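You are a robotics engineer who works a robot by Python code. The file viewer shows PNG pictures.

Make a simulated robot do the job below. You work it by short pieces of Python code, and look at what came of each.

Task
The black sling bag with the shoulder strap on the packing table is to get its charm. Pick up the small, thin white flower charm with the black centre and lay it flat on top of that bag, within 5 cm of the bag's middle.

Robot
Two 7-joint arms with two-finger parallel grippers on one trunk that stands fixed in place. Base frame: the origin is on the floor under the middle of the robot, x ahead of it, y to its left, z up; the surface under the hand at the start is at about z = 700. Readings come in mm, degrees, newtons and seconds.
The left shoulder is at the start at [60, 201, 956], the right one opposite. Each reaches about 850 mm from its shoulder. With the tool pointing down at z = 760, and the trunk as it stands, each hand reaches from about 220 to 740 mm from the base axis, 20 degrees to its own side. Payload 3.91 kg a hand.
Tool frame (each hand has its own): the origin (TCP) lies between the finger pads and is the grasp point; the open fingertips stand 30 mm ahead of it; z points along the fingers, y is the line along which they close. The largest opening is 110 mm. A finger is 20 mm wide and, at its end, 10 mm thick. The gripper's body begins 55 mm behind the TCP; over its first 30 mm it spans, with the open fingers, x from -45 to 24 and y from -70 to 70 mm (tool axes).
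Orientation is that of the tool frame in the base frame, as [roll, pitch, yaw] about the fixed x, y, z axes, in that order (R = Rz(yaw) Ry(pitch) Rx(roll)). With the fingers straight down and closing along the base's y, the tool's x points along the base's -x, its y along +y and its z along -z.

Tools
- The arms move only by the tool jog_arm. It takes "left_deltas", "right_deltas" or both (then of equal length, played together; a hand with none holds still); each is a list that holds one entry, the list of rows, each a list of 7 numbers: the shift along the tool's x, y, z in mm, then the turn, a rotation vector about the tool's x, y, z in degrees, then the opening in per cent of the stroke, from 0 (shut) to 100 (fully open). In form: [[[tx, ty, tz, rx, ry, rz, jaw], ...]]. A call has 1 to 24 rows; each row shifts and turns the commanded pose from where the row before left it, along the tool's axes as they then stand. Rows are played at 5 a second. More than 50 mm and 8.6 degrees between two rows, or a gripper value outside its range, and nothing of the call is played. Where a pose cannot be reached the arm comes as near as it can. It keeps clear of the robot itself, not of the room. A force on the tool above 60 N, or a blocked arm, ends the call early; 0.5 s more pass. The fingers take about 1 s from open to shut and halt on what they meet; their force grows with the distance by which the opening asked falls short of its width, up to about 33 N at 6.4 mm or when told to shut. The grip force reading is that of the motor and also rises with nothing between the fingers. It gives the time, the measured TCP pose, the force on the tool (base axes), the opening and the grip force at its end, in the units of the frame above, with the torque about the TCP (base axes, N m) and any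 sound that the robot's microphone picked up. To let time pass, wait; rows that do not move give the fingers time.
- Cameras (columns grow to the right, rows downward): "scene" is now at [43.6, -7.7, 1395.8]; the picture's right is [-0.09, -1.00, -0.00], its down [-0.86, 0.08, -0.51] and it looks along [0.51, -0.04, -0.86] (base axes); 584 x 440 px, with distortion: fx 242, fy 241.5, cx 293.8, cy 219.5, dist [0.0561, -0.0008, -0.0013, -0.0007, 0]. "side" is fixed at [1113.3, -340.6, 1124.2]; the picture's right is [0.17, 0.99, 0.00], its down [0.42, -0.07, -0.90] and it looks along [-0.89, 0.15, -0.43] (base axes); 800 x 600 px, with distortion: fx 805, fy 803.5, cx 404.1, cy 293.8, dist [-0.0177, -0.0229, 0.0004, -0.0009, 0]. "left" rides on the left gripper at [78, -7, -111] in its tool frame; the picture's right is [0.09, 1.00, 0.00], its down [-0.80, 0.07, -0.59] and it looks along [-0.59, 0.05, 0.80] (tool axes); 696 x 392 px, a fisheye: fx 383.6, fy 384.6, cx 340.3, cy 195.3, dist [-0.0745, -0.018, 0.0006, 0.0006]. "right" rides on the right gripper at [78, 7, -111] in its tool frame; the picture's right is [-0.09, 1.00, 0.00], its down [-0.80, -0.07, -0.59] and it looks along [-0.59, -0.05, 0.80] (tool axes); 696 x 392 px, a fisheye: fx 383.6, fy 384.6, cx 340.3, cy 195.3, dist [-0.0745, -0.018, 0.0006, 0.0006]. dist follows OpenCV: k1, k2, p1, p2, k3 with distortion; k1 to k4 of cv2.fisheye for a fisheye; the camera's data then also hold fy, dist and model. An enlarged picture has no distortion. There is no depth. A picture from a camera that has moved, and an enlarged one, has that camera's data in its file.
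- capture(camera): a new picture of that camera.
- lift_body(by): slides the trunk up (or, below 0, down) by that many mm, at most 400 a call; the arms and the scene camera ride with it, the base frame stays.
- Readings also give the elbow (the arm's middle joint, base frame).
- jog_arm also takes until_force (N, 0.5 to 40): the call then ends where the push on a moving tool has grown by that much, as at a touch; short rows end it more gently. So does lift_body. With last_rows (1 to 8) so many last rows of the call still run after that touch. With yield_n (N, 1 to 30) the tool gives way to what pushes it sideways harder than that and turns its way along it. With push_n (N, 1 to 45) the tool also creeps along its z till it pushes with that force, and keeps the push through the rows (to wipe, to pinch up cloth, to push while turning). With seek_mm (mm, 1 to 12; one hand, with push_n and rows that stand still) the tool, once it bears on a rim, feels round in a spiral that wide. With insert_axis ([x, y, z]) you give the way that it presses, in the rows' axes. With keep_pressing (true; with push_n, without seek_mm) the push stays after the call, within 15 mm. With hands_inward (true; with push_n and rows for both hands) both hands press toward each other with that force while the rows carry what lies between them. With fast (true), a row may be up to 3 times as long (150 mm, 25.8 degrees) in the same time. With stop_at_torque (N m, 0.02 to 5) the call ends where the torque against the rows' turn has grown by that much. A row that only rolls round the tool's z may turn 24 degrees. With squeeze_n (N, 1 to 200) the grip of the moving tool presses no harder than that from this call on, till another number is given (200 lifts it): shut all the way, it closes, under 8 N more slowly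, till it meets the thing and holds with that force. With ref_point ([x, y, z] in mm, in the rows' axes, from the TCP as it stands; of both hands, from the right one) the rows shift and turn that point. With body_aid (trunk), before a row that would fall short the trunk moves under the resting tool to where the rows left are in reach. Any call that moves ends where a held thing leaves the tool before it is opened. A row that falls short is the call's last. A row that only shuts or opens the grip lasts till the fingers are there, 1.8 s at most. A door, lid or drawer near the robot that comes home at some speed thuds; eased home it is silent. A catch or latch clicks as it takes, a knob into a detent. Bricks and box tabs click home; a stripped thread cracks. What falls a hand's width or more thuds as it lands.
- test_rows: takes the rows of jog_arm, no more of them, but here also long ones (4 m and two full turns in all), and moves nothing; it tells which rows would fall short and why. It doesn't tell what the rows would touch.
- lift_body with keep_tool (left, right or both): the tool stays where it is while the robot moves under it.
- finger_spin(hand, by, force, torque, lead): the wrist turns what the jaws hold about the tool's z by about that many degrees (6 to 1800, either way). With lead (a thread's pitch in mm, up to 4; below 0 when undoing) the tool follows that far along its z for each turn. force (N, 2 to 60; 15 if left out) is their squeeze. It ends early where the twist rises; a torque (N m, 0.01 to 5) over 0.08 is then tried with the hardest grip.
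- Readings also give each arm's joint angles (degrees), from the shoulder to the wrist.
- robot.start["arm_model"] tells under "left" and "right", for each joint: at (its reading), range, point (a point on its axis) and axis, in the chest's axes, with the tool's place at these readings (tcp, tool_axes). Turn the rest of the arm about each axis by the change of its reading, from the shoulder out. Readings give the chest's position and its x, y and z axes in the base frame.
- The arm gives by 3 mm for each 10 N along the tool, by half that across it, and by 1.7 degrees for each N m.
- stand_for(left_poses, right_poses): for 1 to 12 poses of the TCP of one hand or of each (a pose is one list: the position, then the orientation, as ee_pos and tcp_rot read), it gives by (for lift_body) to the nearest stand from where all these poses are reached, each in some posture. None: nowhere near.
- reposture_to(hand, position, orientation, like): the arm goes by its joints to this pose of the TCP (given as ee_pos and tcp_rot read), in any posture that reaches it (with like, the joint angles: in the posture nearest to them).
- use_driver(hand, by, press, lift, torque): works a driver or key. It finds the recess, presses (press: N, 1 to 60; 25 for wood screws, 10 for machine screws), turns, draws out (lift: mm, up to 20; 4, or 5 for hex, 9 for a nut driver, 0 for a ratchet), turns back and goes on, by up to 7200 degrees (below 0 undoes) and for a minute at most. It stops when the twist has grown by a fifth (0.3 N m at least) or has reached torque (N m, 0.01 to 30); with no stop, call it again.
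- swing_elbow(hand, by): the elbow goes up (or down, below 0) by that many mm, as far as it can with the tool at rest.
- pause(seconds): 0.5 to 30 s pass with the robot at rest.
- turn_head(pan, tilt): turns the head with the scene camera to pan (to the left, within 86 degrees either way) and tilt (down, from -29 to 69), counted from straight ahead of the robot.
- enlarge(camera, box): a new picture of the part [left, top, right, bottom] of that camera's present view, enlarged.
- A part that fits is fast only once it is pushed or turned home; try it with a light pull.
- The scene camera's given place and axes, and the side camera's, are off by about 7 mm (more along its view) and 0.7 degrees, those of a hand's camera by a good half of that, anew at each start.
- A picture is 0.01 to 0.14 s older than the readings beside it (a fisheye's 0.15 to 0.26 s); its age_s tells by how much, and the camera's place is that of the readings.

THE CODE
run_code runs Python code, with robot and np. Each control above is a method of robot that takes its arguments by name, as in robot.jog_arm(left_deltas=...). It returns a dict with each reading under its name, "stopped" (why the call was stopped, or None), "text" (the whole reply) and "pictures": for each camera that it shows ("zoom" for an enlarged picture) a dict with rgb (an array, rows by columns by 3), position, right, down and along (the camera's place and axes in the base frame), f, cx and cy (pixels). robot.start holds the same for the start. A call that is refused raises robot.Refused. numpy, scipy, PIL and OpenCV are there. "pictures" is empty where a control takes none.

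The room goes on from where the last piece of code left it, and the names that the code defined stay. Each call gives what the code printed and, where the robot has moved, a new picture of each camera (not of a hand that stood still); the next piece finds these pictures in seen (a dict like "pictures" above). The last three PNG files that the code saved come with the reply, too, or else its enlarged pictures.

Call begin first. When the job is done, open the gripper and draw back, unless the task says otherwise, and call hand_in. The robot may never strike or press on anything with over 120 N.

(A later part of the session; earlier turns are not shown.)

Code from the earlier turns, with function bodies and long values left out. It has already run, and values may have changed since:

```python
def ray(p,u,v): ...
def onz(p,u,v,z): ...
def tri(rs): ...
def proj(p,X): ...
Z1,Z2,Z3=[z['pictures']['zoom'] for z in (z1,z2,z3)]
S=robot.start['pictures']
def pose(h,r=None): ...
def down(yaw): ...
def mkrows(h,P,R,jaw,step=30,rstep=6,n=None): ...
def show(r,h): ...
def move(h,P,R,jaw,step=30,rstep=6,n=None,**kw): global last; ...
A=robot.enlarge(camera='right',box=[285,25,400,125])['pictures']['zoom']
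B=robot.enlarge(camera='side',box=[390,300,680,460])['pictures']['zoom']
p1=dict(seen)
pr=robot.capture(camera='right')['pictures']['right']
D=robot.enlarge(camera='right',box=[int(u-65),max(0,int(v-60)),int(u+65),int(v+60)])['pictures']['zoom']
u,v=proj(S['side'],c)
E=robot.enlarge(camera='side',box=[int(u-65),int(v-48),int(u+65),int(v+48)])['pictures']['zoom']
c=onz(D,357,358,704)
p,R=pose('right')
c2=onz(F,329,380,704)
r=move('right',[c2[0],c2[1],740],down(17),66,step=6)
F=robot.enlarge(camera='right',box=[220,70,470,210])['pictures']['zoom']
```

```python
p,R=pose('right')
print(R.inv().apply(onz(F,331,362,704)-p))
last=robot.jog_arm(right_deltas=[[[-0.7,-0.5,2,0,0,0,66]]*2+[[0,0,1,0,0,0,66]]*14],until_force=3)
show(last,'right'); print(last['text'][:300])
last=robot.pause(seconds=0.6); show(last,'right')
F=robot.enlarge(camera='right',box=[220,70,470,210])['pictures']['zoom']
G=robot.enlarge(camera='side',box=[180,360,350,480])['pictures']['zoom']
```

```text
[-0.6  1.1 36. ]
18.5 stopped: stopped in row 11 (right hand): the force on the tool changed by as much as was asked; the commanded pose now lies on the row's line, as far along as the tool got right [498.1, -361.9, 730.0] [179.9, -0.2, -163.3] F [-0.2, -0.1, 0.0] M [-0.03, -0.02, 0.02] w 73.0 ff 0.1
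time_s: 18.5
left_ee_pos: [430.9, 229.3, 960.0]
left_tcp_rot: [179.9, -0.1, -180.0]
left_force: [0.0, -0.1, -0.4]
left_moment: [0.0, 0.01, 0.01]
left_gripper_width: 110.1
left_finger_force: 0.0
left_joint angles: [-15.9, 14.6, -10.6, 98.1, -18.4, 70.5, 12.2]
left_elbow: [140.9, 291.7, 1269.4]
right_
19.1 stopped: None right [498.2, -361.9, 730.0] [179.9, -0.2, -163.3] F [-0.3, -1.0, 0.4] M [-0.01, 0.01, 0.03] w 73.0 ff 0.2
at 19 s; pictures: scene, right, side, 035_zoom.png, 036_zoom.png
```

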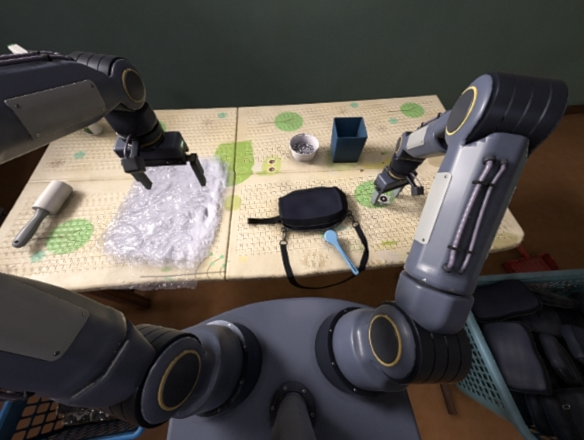

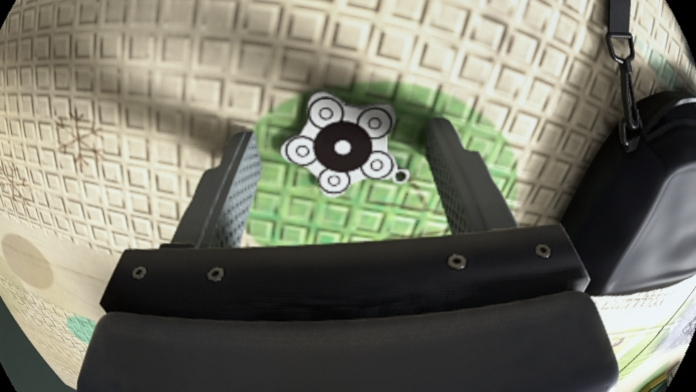

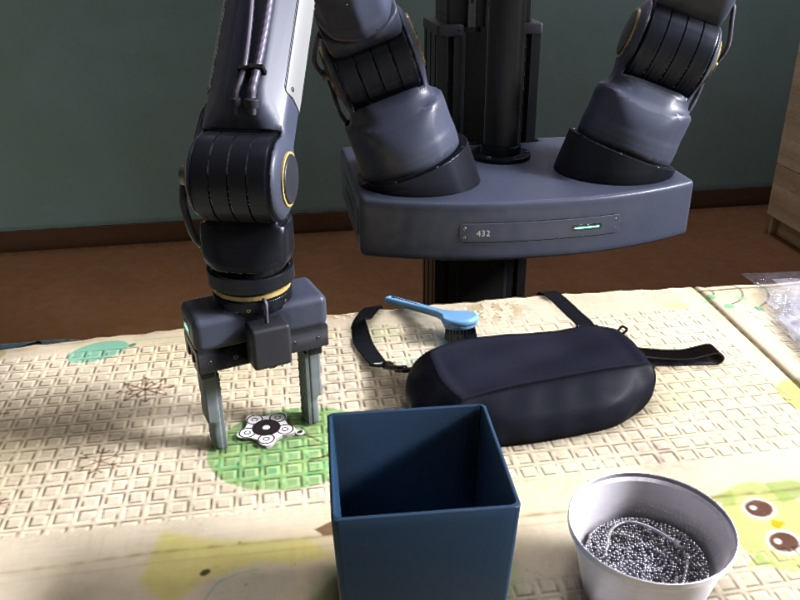

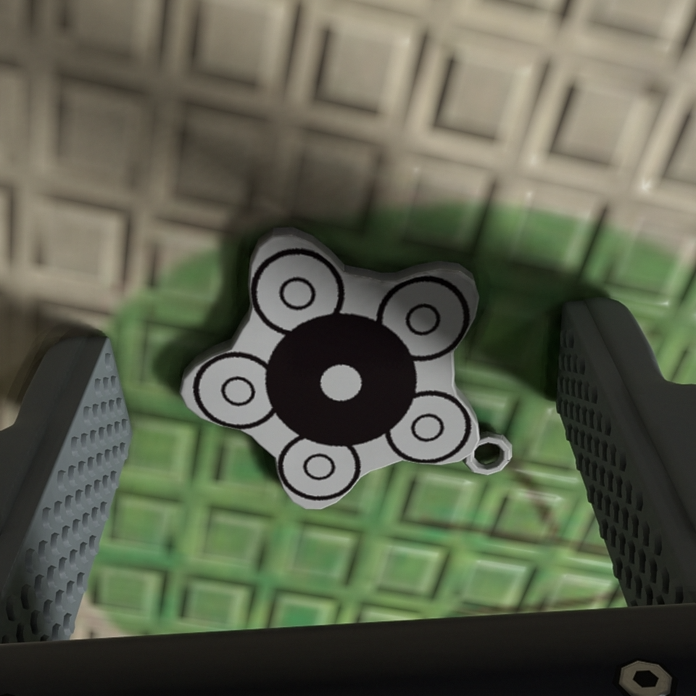

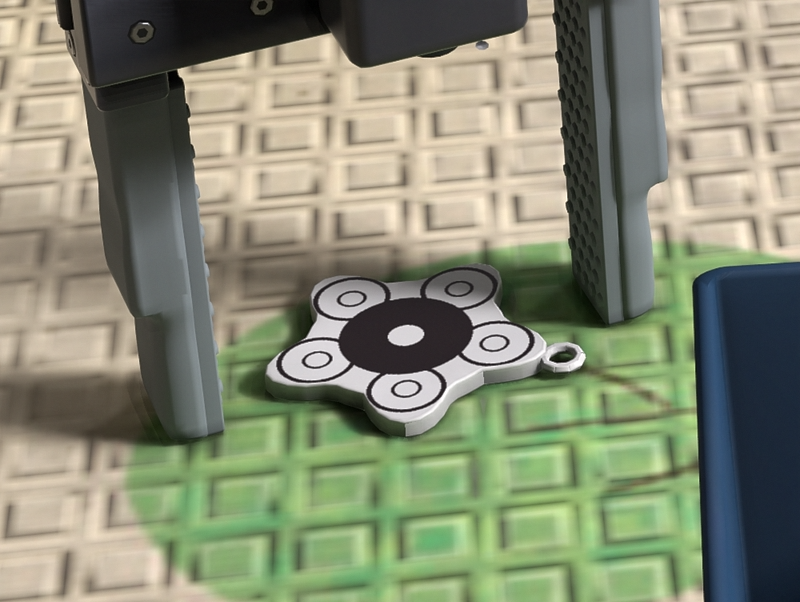

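```python
p,R=pose('right')
print(R.inv().apply(onz(F,341,382,704)-p))
last=robot.jog_arm(right_deltas=[[[0,0,-0.3,0,0,0,58],[0,0,0,0,0,0,52],[0,0,0,0,0,0,48]]],squeeze_n=12); show(last,'right')
last=robot.jog_arm(right_deltas=[[[0,0,0,0,0,0,0]]*4],squeeze_n=12); show(last,'right')
F=robot.enlarge(camera='right',box=[220,70,470,210])['pictures']['zoom']
G=robot.enlarge(camera='side',box=[180,360,350,480])['pictures']['zoom']
```

```text
[ 0.1  1.1 26. ]
20.8 stopped: None right [498.2, -361.7, 729.8] [180.0, 0.0, -163.3] F [0.9, -0.2, 2.0] M [-0.03, -0.04, -0.03] w 53.8 ff 0.1
22.2 stopped: None right [498.2, -362.0, 730.3] [179.9, -0.3, -163.1] F [-0.1, -0.8, 0.3] M [0.02, -0.01, 0.02] w 49.9 ff 9.5
at 22 s; pictures: scene, right, side, 040_zoom.png, 041_zoom.png
```

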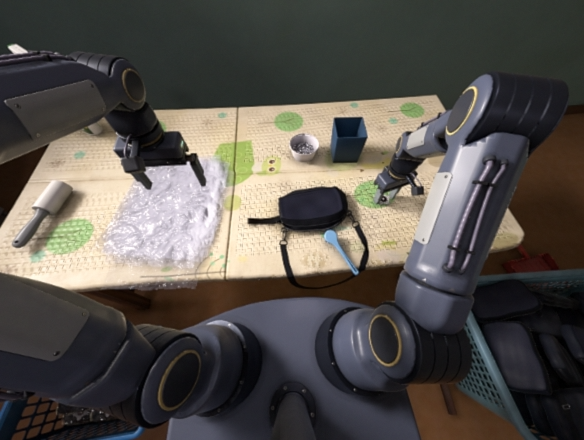

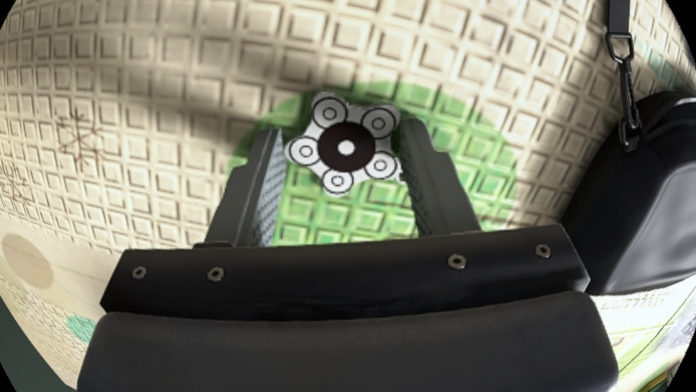

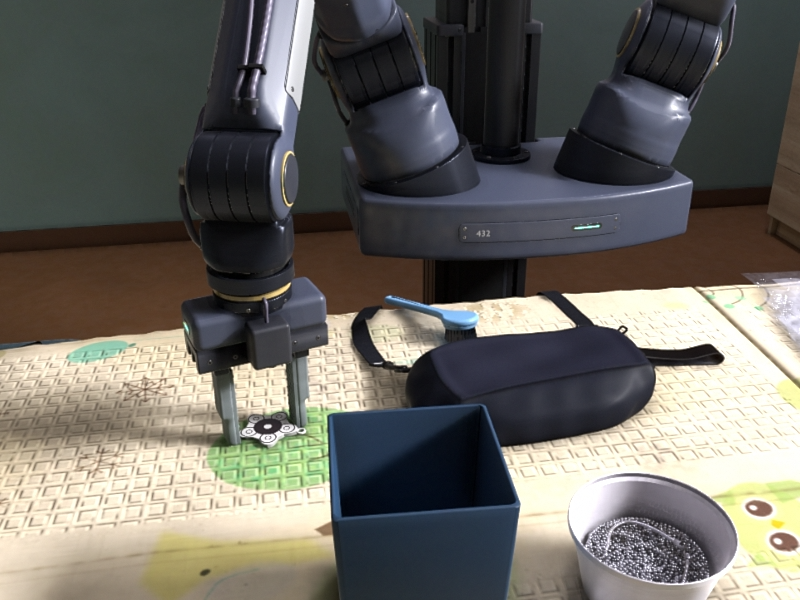

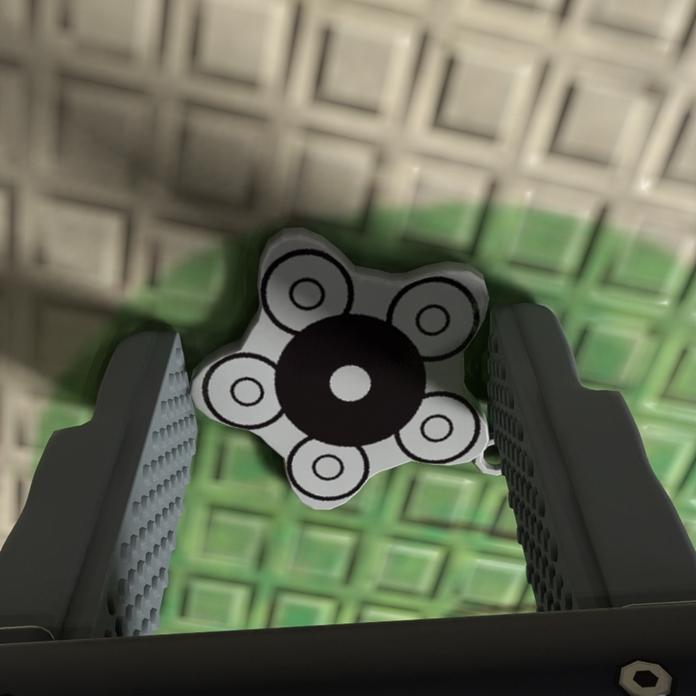

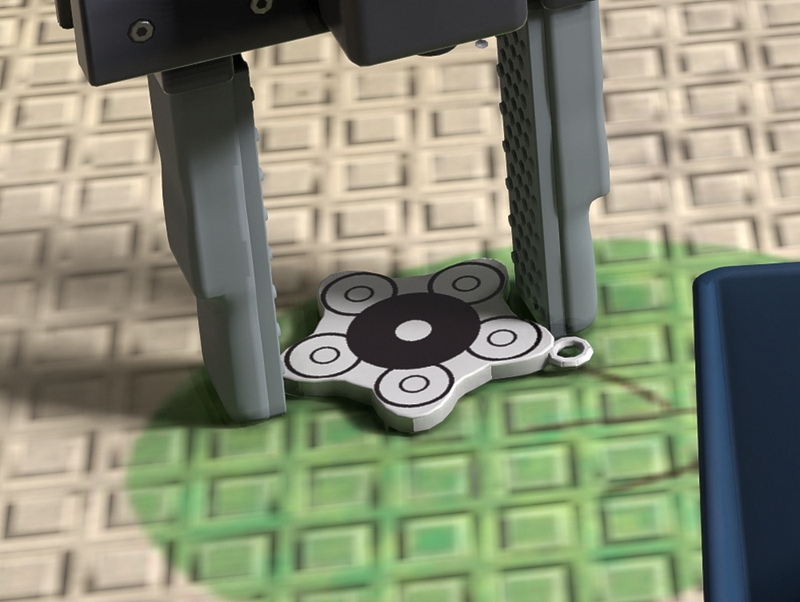

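```python
last=robot.jog_arm(right_deltas=[[[0,0,-2,0,0,0,0]]*3+[[0,0,-5,0,0,0,0]]*5+[[0,0,0,0,0,0,0]]*2]); show(last,'right')
F=robot.enlarge(camera='right',box=[220,70,470,210])['pictures']['zoom']
G=robot.enlarge(camera='side',box=[180,340,350,460])['pictures']['zoom']
```

```text
24.3 stopped: None right [497.7, -361.2, 762.2] [179.9, -0.3, -163.1] F [0.1, -0.3, 0.3] M [0.01, 0.01, -0.02] w 49.9 ff 9.8
at 24 s; pictures: scene, right, side, 044_zoom.png, 045_zoom.png
```

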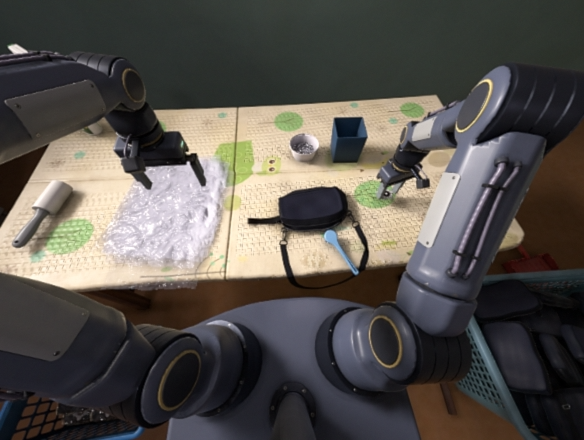

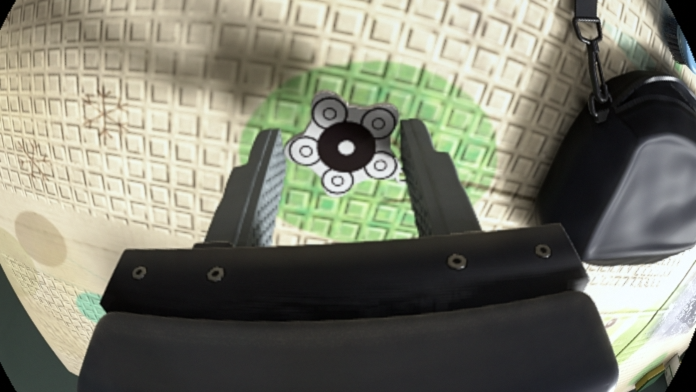

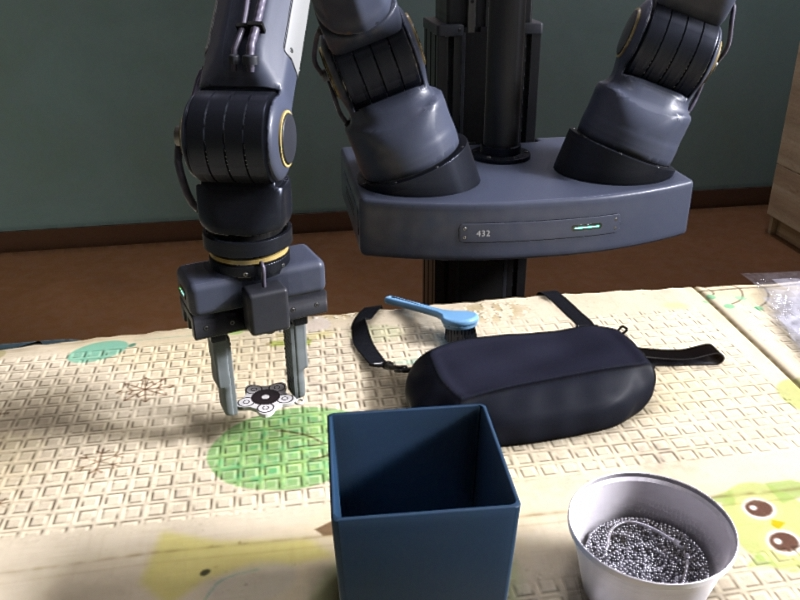

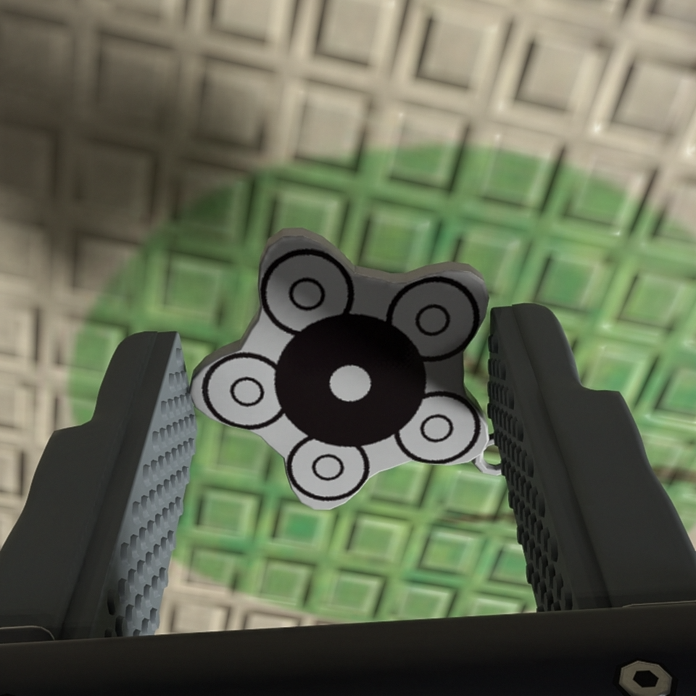

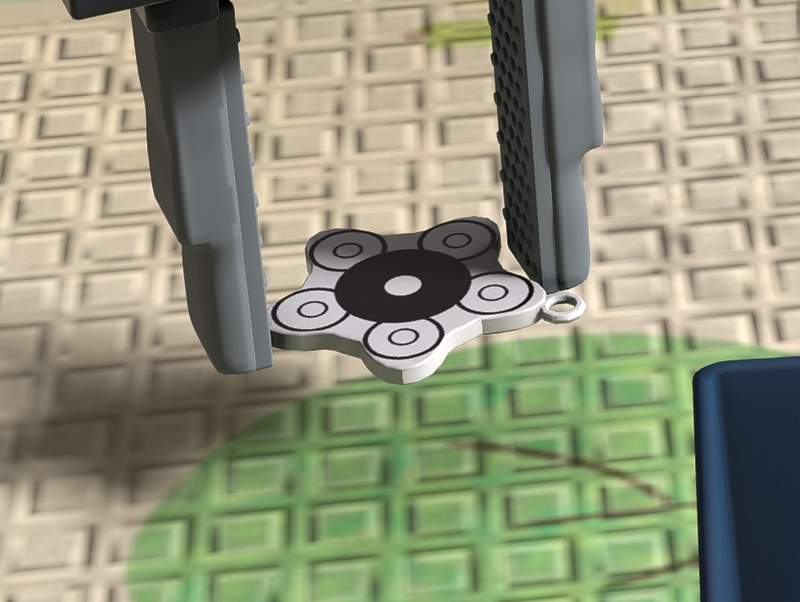

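```python
print('side top corners',[onz(B,*uv,755) for uv in [(110,220),(192,357),(718,257),(630,163)]])
print('right0 top corners',[onz(S['right'],*uv,755) for uv in [(532,98),(531,162),(634,140),(640,92)]])
print('left0 top corners',[onz(S['left'],*uv,755) for uv in [(145,47),(158,122),(358,103),(360,27)]])
print('scene top',[onz(Z3,*uv,755) for uv in [(333,200),(305,118),(135,152),(135,212)]])
print('left0 outline',[onz(S['left'],*uv,725) for uv in [(133,80),(366,70),(250,142)]])
print('scene outline',[onz(Z3,*uv,725) for uv in [(352,170),(130,190),(240,117),(245,256)]])
r=move('right',[497,-360,830],down(17),0,step=12)
r=move('right',[470,-110,830],down(10),0,step=15)
last=robot.pause(seconds=0.5)
G=robot.enlarge(camera='side',box=[390,240,680,460])['pictures']['zoom']
```

```text
side top corners [array([ 472.6, -207.5,  755. ]), array([ 559.7, -199.4,  755. ]), array([530.2, -15.3, 755. ]), array([463.1, -17.2, 755. ])]
right0 top corners [array([ 440.6, -216.7,  755. ]), array([ 520.8, -204.7,  755. ]), array([492.3, -27.5, 755. ]), array([421.1, -36. , 755. ])]
left0 top corners [array([ 440. , -195.8,  755. ]), array([ 515.8, -189.5,  755. ]), array([489.,  -4., 755.]), array([422.3,  -9.3, 755. ])]
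scene top [array([ 431.4, -193.3,  755. ]), array([ 534.5, -183.3,  755. ]), array([506.6,  -2.5, 755. ]), array([434.8,   1.7, 755. ])]
left0 outline [array([ 482.1, -230.7,  725. ]), array([468. ,   2.3, 725. ]), array([ 550.6, -103.9,  725. ])]
scene outline [array([ 484.7, -229.1,  725. ]), array([480.3,   5.7, 725. ]), array([ 565.3, -120.4,  725. ]), array([ 392.8, -103.1,  725. ])]
26.0 stopped: None right [498.3, -359.7, 828.3] [-179.9, 0.3, -162.7] F [0.8, -0.7, -0.6] M [-0.02, 0.03, -0.01] w 49.9 ff 10.0
29.8 stopped: None right [470.8, -109.4, 830.1] [180.0, -0.3, -170.0] F [1.0, -0.1, -0.2] M [0.0, 0.01, 0.01] w 49.9 ff 9.8
at 30 s; pictures: scene, right, side, 050_zoom.png
```

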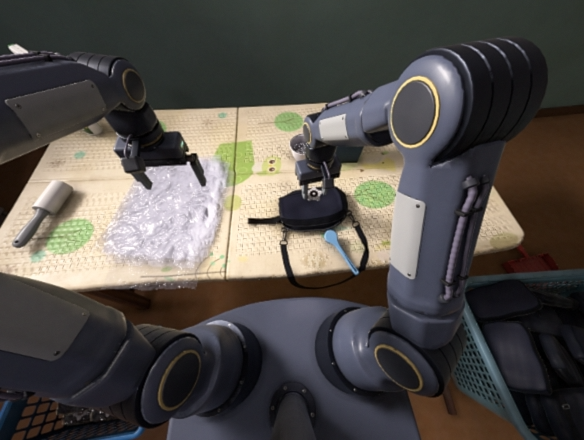

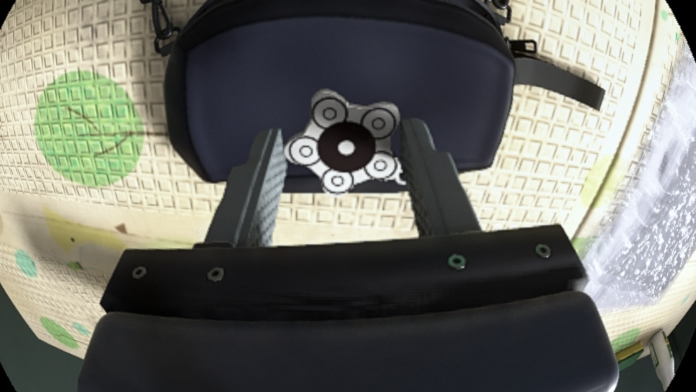

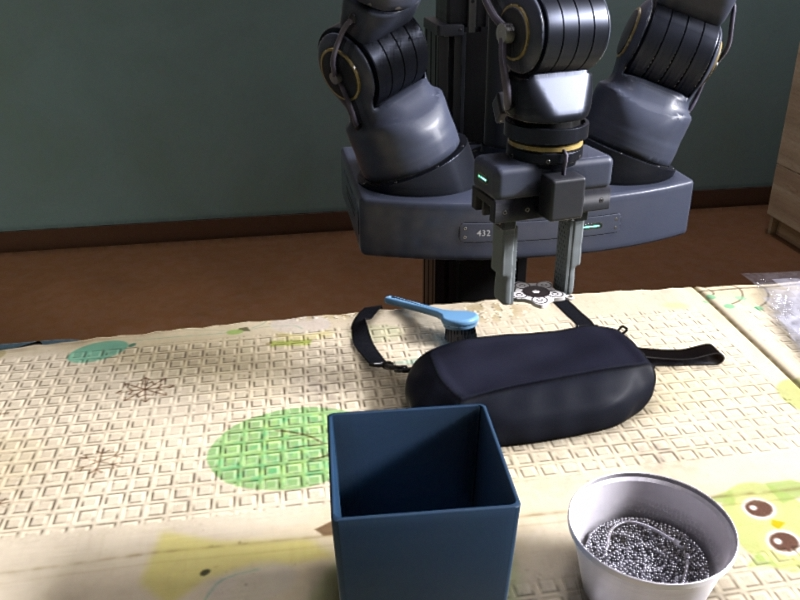

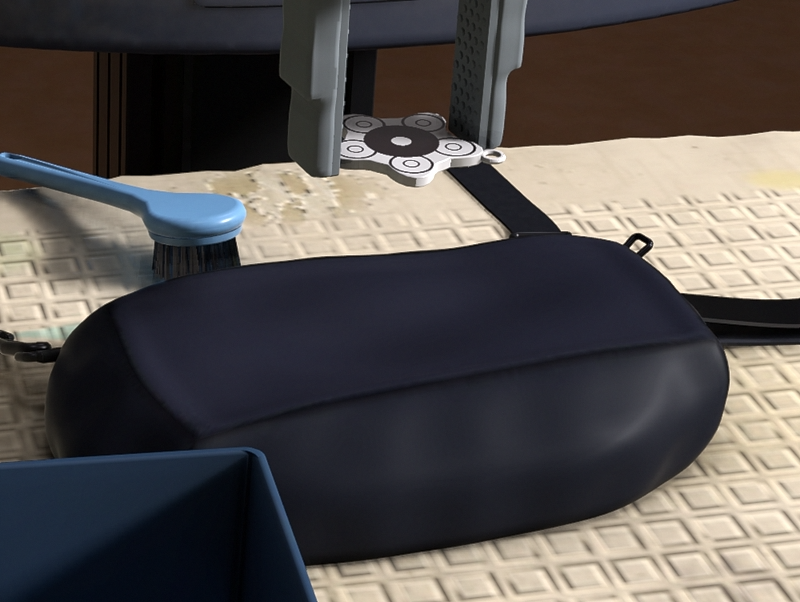

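```python
pr=seen['right']
for a,b,c_ in [((187,55),(110,220),(532,98)),((214,181),(192,357),(531,162)),((490,167),(718,257),(634,140))]:
    print(tri([ray(pr,*a),ray(B,*b),ray(S['right'],*c_)]))
r=move('right',[474,-109,795],down(10),0,step=6,until_force=3)
last=robot.pause(seconds=0.5)
G=robot.enlarge(camera='side',box=[450,290,620,410])['pictures']['zoom']
```

```text
(array([ 448.3, -203. ,  737.9]), [2.7, 2.8, 3.6])
(array([ 534.9, -191.7,  736.9]), [3.4, 1.8, 2.4])
(array([506.3,  -4.8, 738. ]), [3.3, 3.3, 4.0])
32.1 stopped: None right [474.8, -108.9, 794.6] [-179.8, 0.1, -170.0] F [-0.7, 0.1, 0.9] M [0.01, -0.01, 0.0] w 49.9 ff 9.8
at 33 s; pictures: scene, right, side, 054_zoom.png
```

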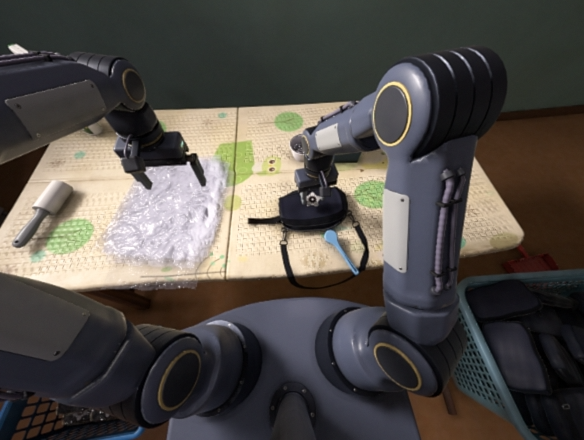

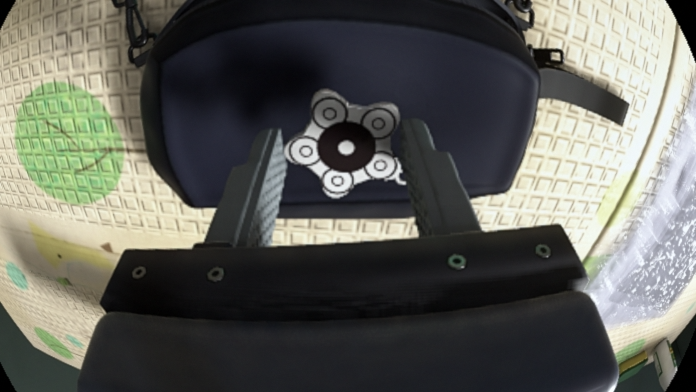

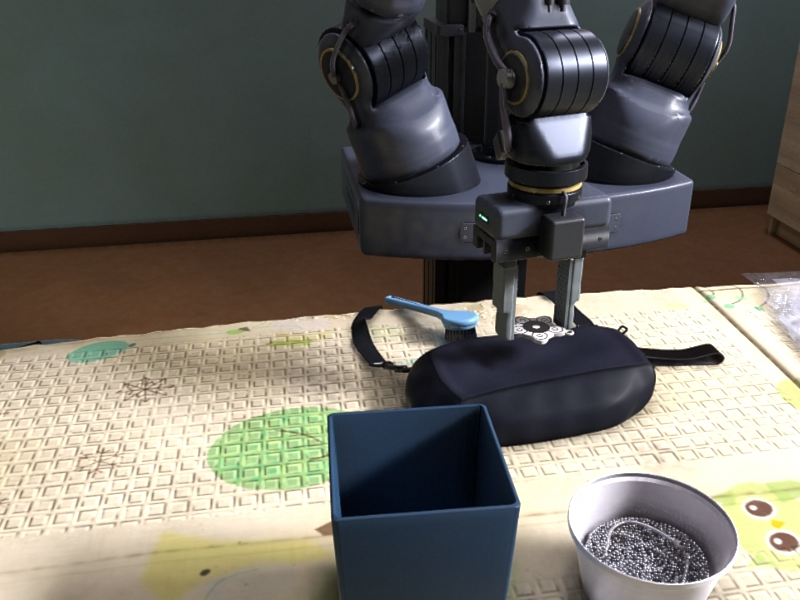

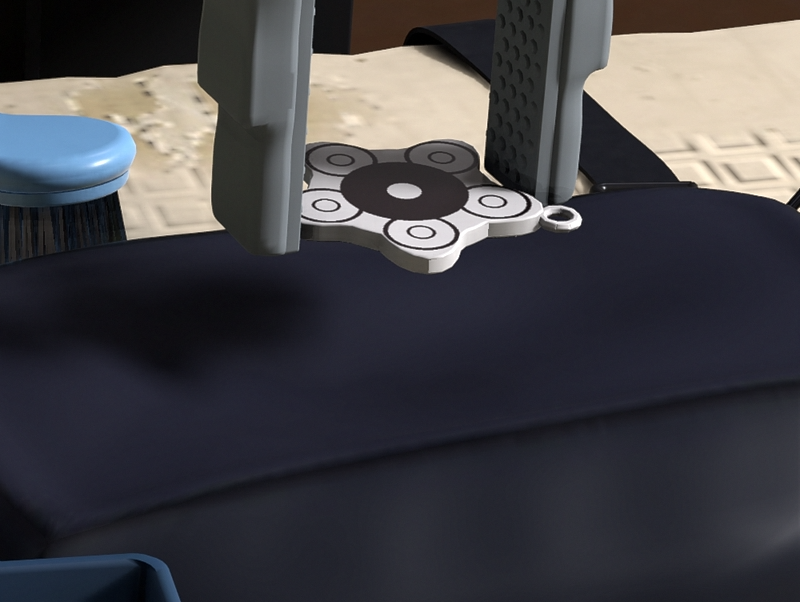

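```python
last=robot.jog_arm(right_deltas=[[[-0.6,0,2.5,0,0,0,0]]*4+[[0,0,1.2,0,0,0,0]]*18],until_force=2.5)
show(last,'right')
last=robot.pause(seconds=0.6); show(last,'right')
F=robot.enlarge(camera='right',box=[220,70,470,210])['pictures']['zoom']
G=robot.enlarge(camera='side',box=[450,290,620,410])['pictures']['zoom']
```

```text
37.5 stopped: None right [476.3, -108.6, 763.8] [-179.9, 0.1, -170.0] F [-0.7, 0.5, 0.7] M [-0.02, 0.0, 0.02] w 49.9 ff 9.8
38.1 stopped: None right [476.5, -109.3, 762.3] [-179.8, 0.1, -170.0] F [-0.9, 0.4, 0.5] M [-0.03, 0.0, 0.0] w 49.9 ff 9.6
at 38 s; pictures: scene, right, side, 058_zoom.png, 059_zoom.png
```

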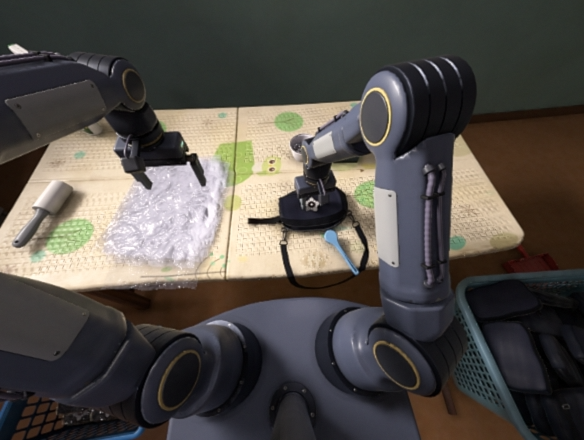

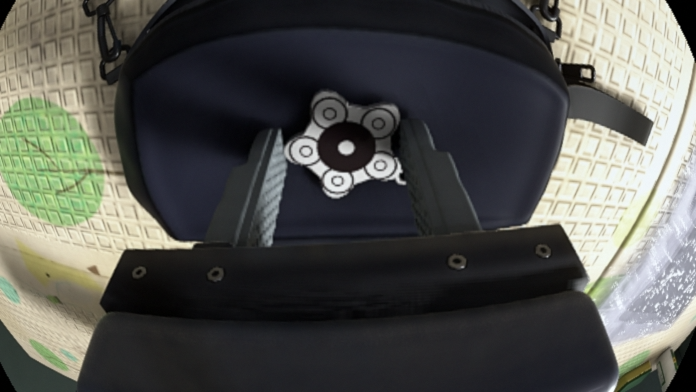

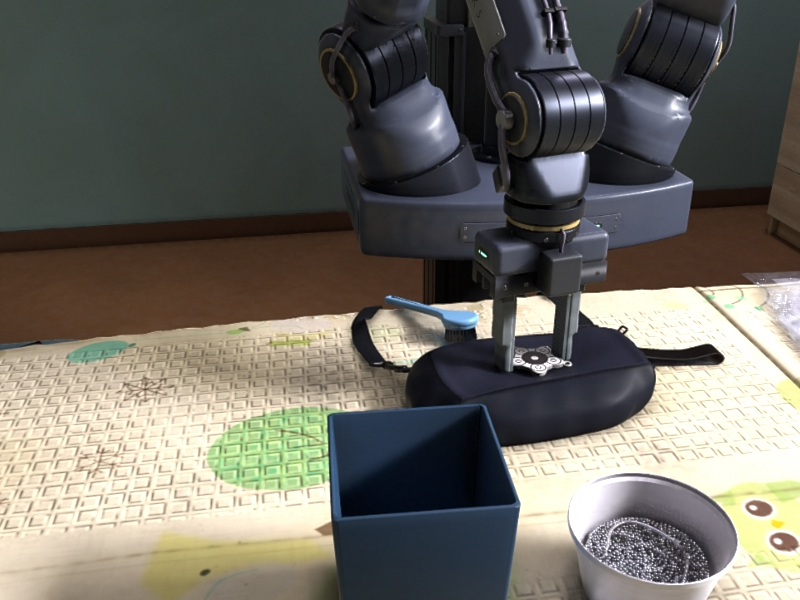

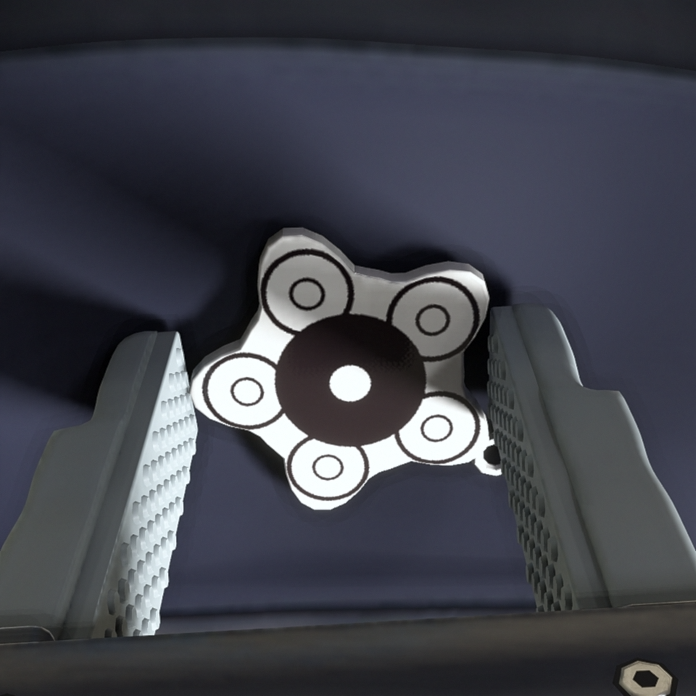

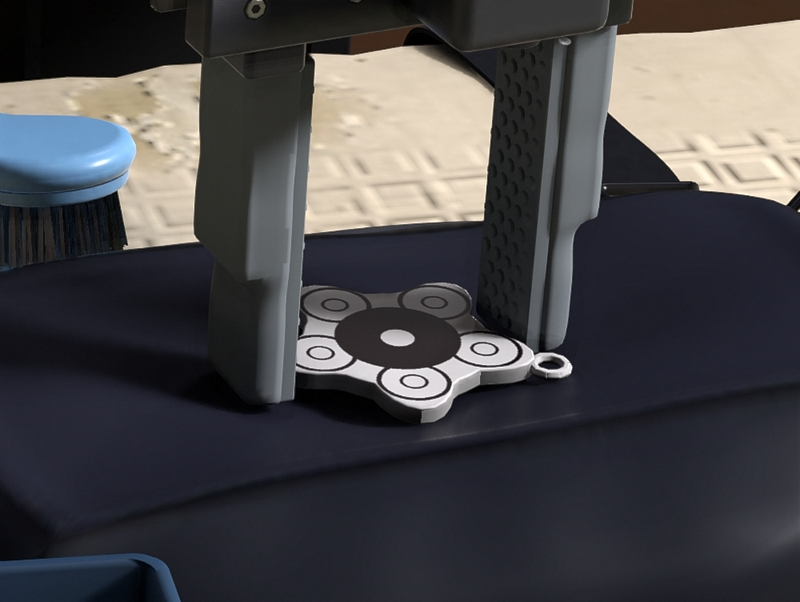

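```python
last=robot.jog_arm(right_deltas=[[[0,0,-1,0,0,0,0]]*3+[[0,0,0,0,0,0,0]]*2]); show(last,'right')
G0=robot.enlarge(camera='side',box=[450,290,620,410])['pictures']['zoom']
last=robot.jog_arm(right_deltas=[[[0,0,0,0,0,0,j] for j in (46,49,52,55,58,61,64,64,64)]]); show(last,'right')
F=robot.enlarge(camera='right',box=[220,70,470,210])['pictures']['zoom']
G=robot.enlarge(camera='side',box=[450,290,620,410])['pictures']['zoom']
```

```text
39.2 stopped: None right [476.5, -108.7, 767.4] [-179.8, 0.1, -170.0] F [-0.3, -0.4, -0.1] M [0.02, -0.02, 0.0] w 49.9 ff 9.8
42.1 stopped: None right [477.0, -109.7, 766.6] [-179.6, 0.3, -170.0] F [-1.2, -0.7, -1.5] M [-0.02, 0.01, -0.04] w 70.7 ff 0.0
at 42 s; pictures: scene, right, side, 062_zoom.png, 064_zoom.png, 065_zoom.png
```

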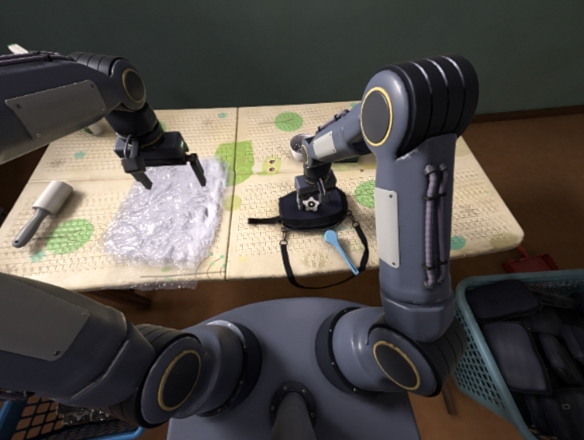

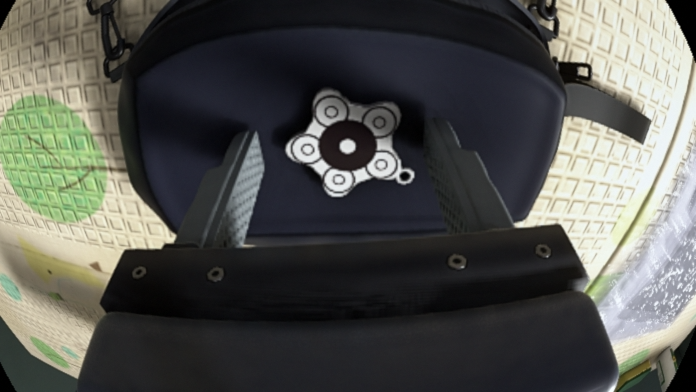

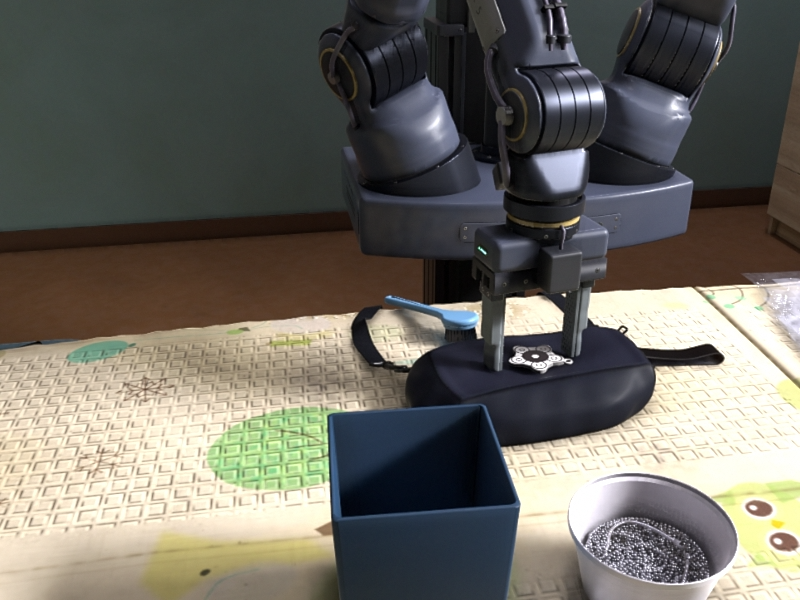

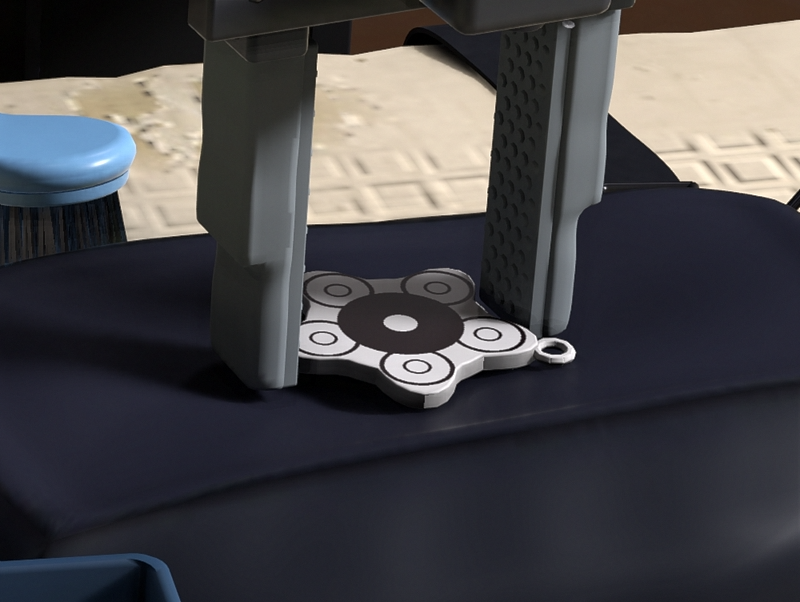

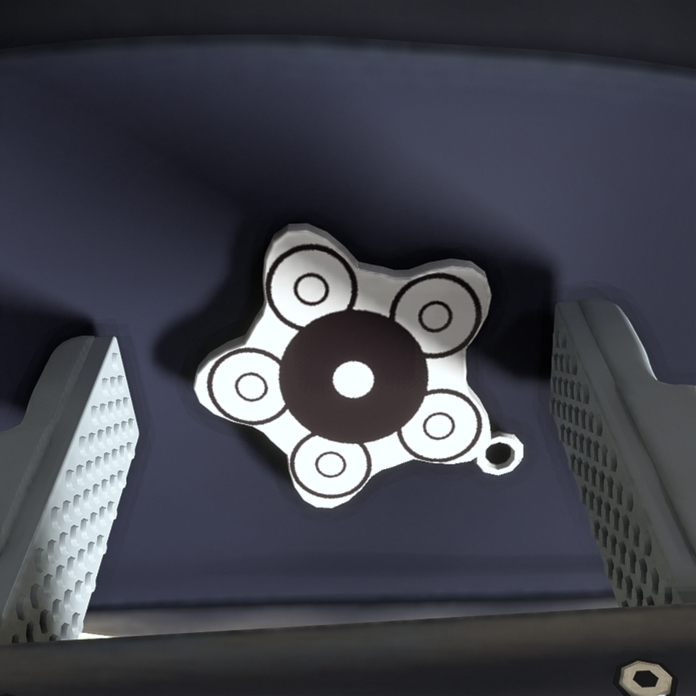

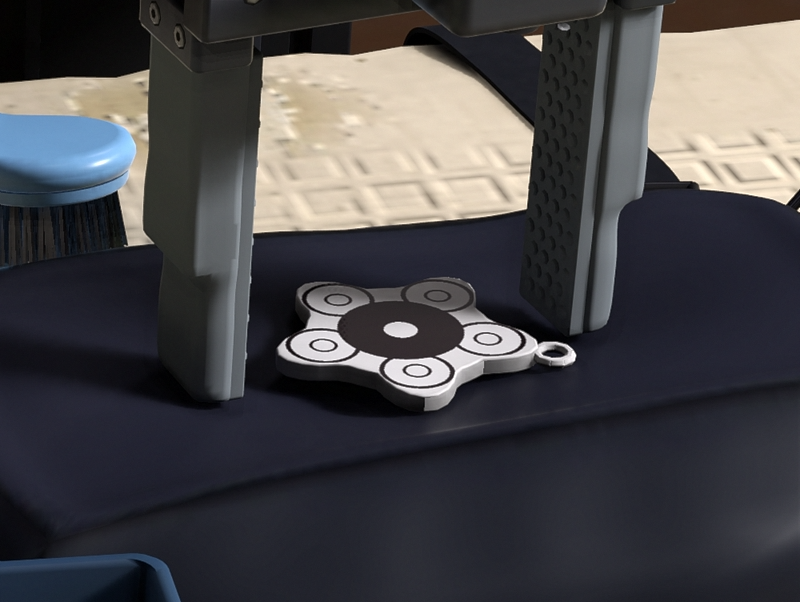

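```python
last=robot.jog_arm(right_deltas=[[[0,0,-2,0,0,0,64]]*4+[[0,0,-6,0,0,0,64]]*4+[[0,0,-18,0,0,0,64]]*4+[[0,0,-18,0,0,0,100]]*2]); show(last,'right')
last=robot.pause(seconds=1)
top=robot.capture(camera='right')['pictures']['right']
r=move('right',[400,-380,960],down(0),100,step=25)
last=robot.pause(seconds=3); print(last['text'])
H=robot.enlarge(camera='scene',box=[240,150,420,290])['pictures']['zoom']
G=robot.enlarge(camera='side',box=[390,280,680,460])['pictures']['zoom']
G2=robot.enlarge(camera='side',box=[480,320,600,400])['pictures']['zoom']
```

```text
45.3 stopped: None right [475.0, -108.4, 906.4] [-179.7, 0.1, -170.0] F [0.4, -0.6, 0.4] M [0.0, -0.03, 0.02] w 109.4 ff 0.1
49.7 stopped: None right [400.2, -379.7, 957.9] [179.7, 0.1, -180.0] F [-0.3, -0.8, -0.2] M [0.05, 0.01, 0.03] w 109.4 ff 0.1
time_s: 52.7
left_ee_pos: [432.1, 229.4, 960.5]
left_tcp_rot: [179.9, -0.1, -180.0]
left_force: [0.2, 0.3, 0.8]
left_mean force: [0.02, 0.16, -0.1]
left_moment: [0.01, 0.0, -0.02]
left_gripper_width: 110.1
left_finger_force: 0.0
left_joint angles: [-15.9, 14.7, -10.7, 98.1, -18.4, 70.5, 12.2]
left_elbow: [143.3, 290.6, 1273.1]
right_ee_pos: [400.2, -379.6, 957.9]
right_tcp_rot: [179.7, 0.1, -180.0]
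right_force: [0.1, 0.9, 0.7]
right_mean force: [-0.06, 0.08, -0.05]
right_moment: [0.02, -0.01, 0.01]
right_gripper_width: 109.4
right_finger_force: 0.1
right_joint angles: [-15.9, 10.2, -36.8, 96.0, -13.3, 69.2, -16.2]
right_elbow: [116.4, -297.9, 1275.4]
trunk travel left (down, up): [-399.0, 191.0]
chest position: [1.1, -0.2, 955.6]
chest axes: [[1.0, 0.0, -0.0015], [0.0, 1.0, 0.0003], [0.0015, -0.0003, 1.0]]
head pan, tilt: [-5.0, 59.2]
at 53 s; pictures: scene, right, side, 072_zoom.png, 073_zoom.png, 074_zoom.png
```

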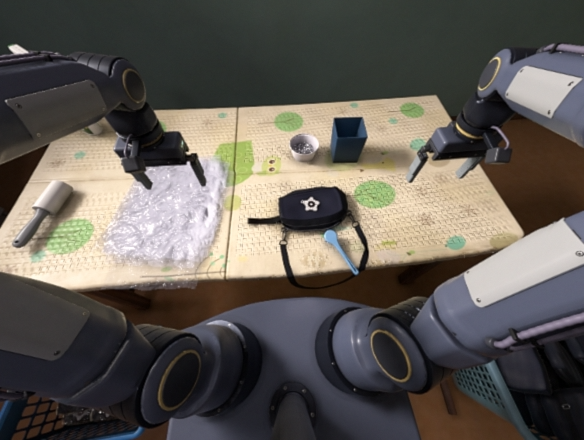

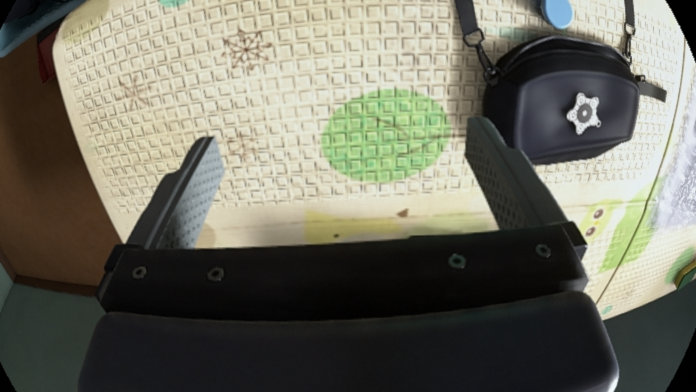

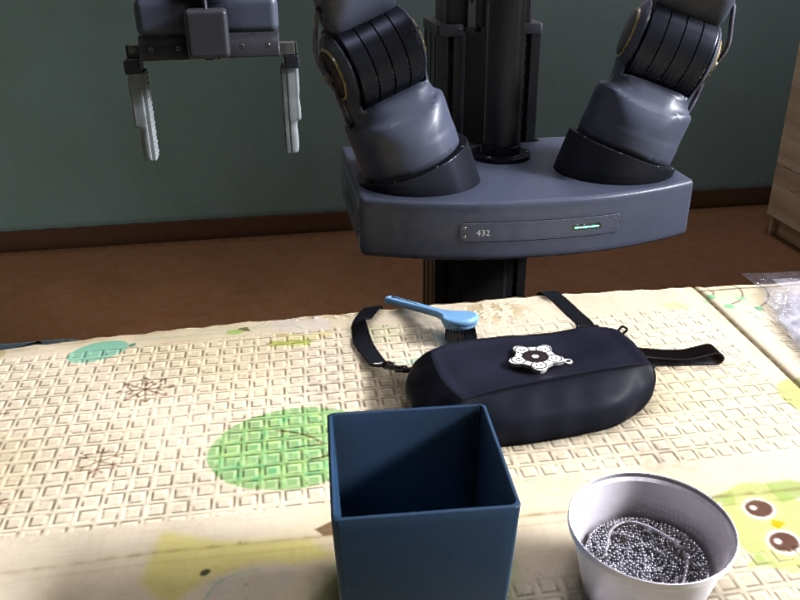

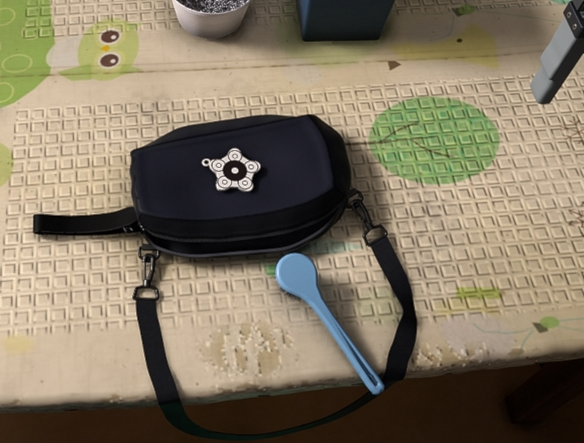

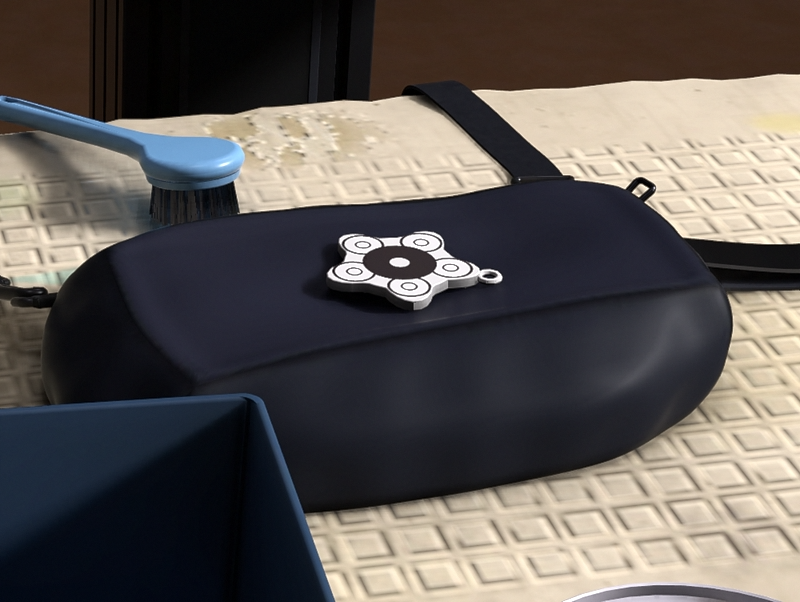

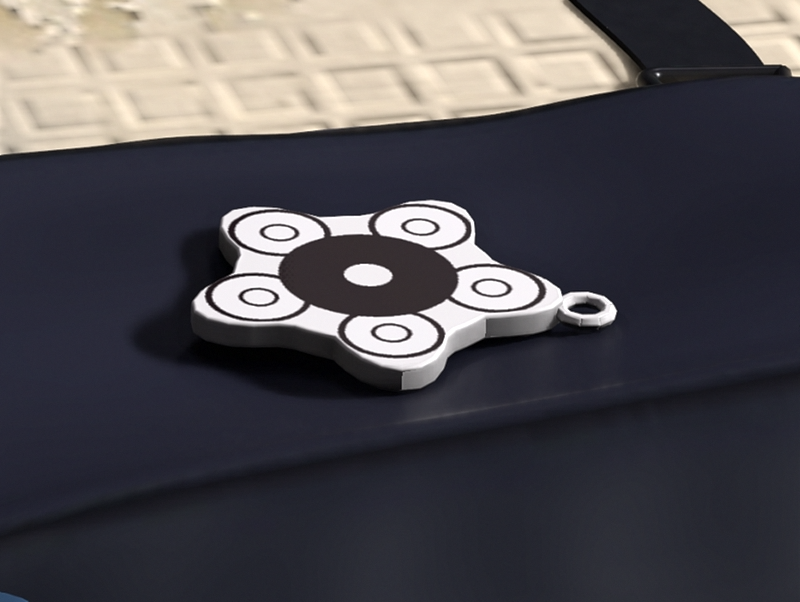

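```python
X,e=tri([ray(G2,368,275),ray(H,234.5,170.5),ray(seen['right'],584.5,113)]); print('charm',X,e)
o=np.array([onz(H,*uv,725) for uv in [(352,170),(130,190),(240,117),(245,256)]])
mid=np.array([(o[2,0]+o[3,0])/2,(o[0,1]+o[1,1])/2]); ch=onz(H,234.5,170.5,X[2])
print('bag mid',mid,'charm (same camera)',ch,'offset',np.linalg.norm(ch[:2]-mid))
last=robot.pause(seconds=5)
G3=robot.enlarge(camera='side',box=[480,320,600,400])['pictures']['zoom']
def cen(im):
    m=im['rgb'][180:400,170:640].min(2)>170; return np.argwhere(m).mean(0)
print('drift px',cen(G3)-cen(G2))
```

```text
charm [ 479.1 -106.   740.6] [2.3, 5.8, 5.9]
bag mid [ 478.9 -111. ] charm (same camera) [ 484.3 -102.5  740.6] offset 10.102182324554969
drift px [0. 0.]
at 58 s; pictures: scene, side, 077_zoom.png
```

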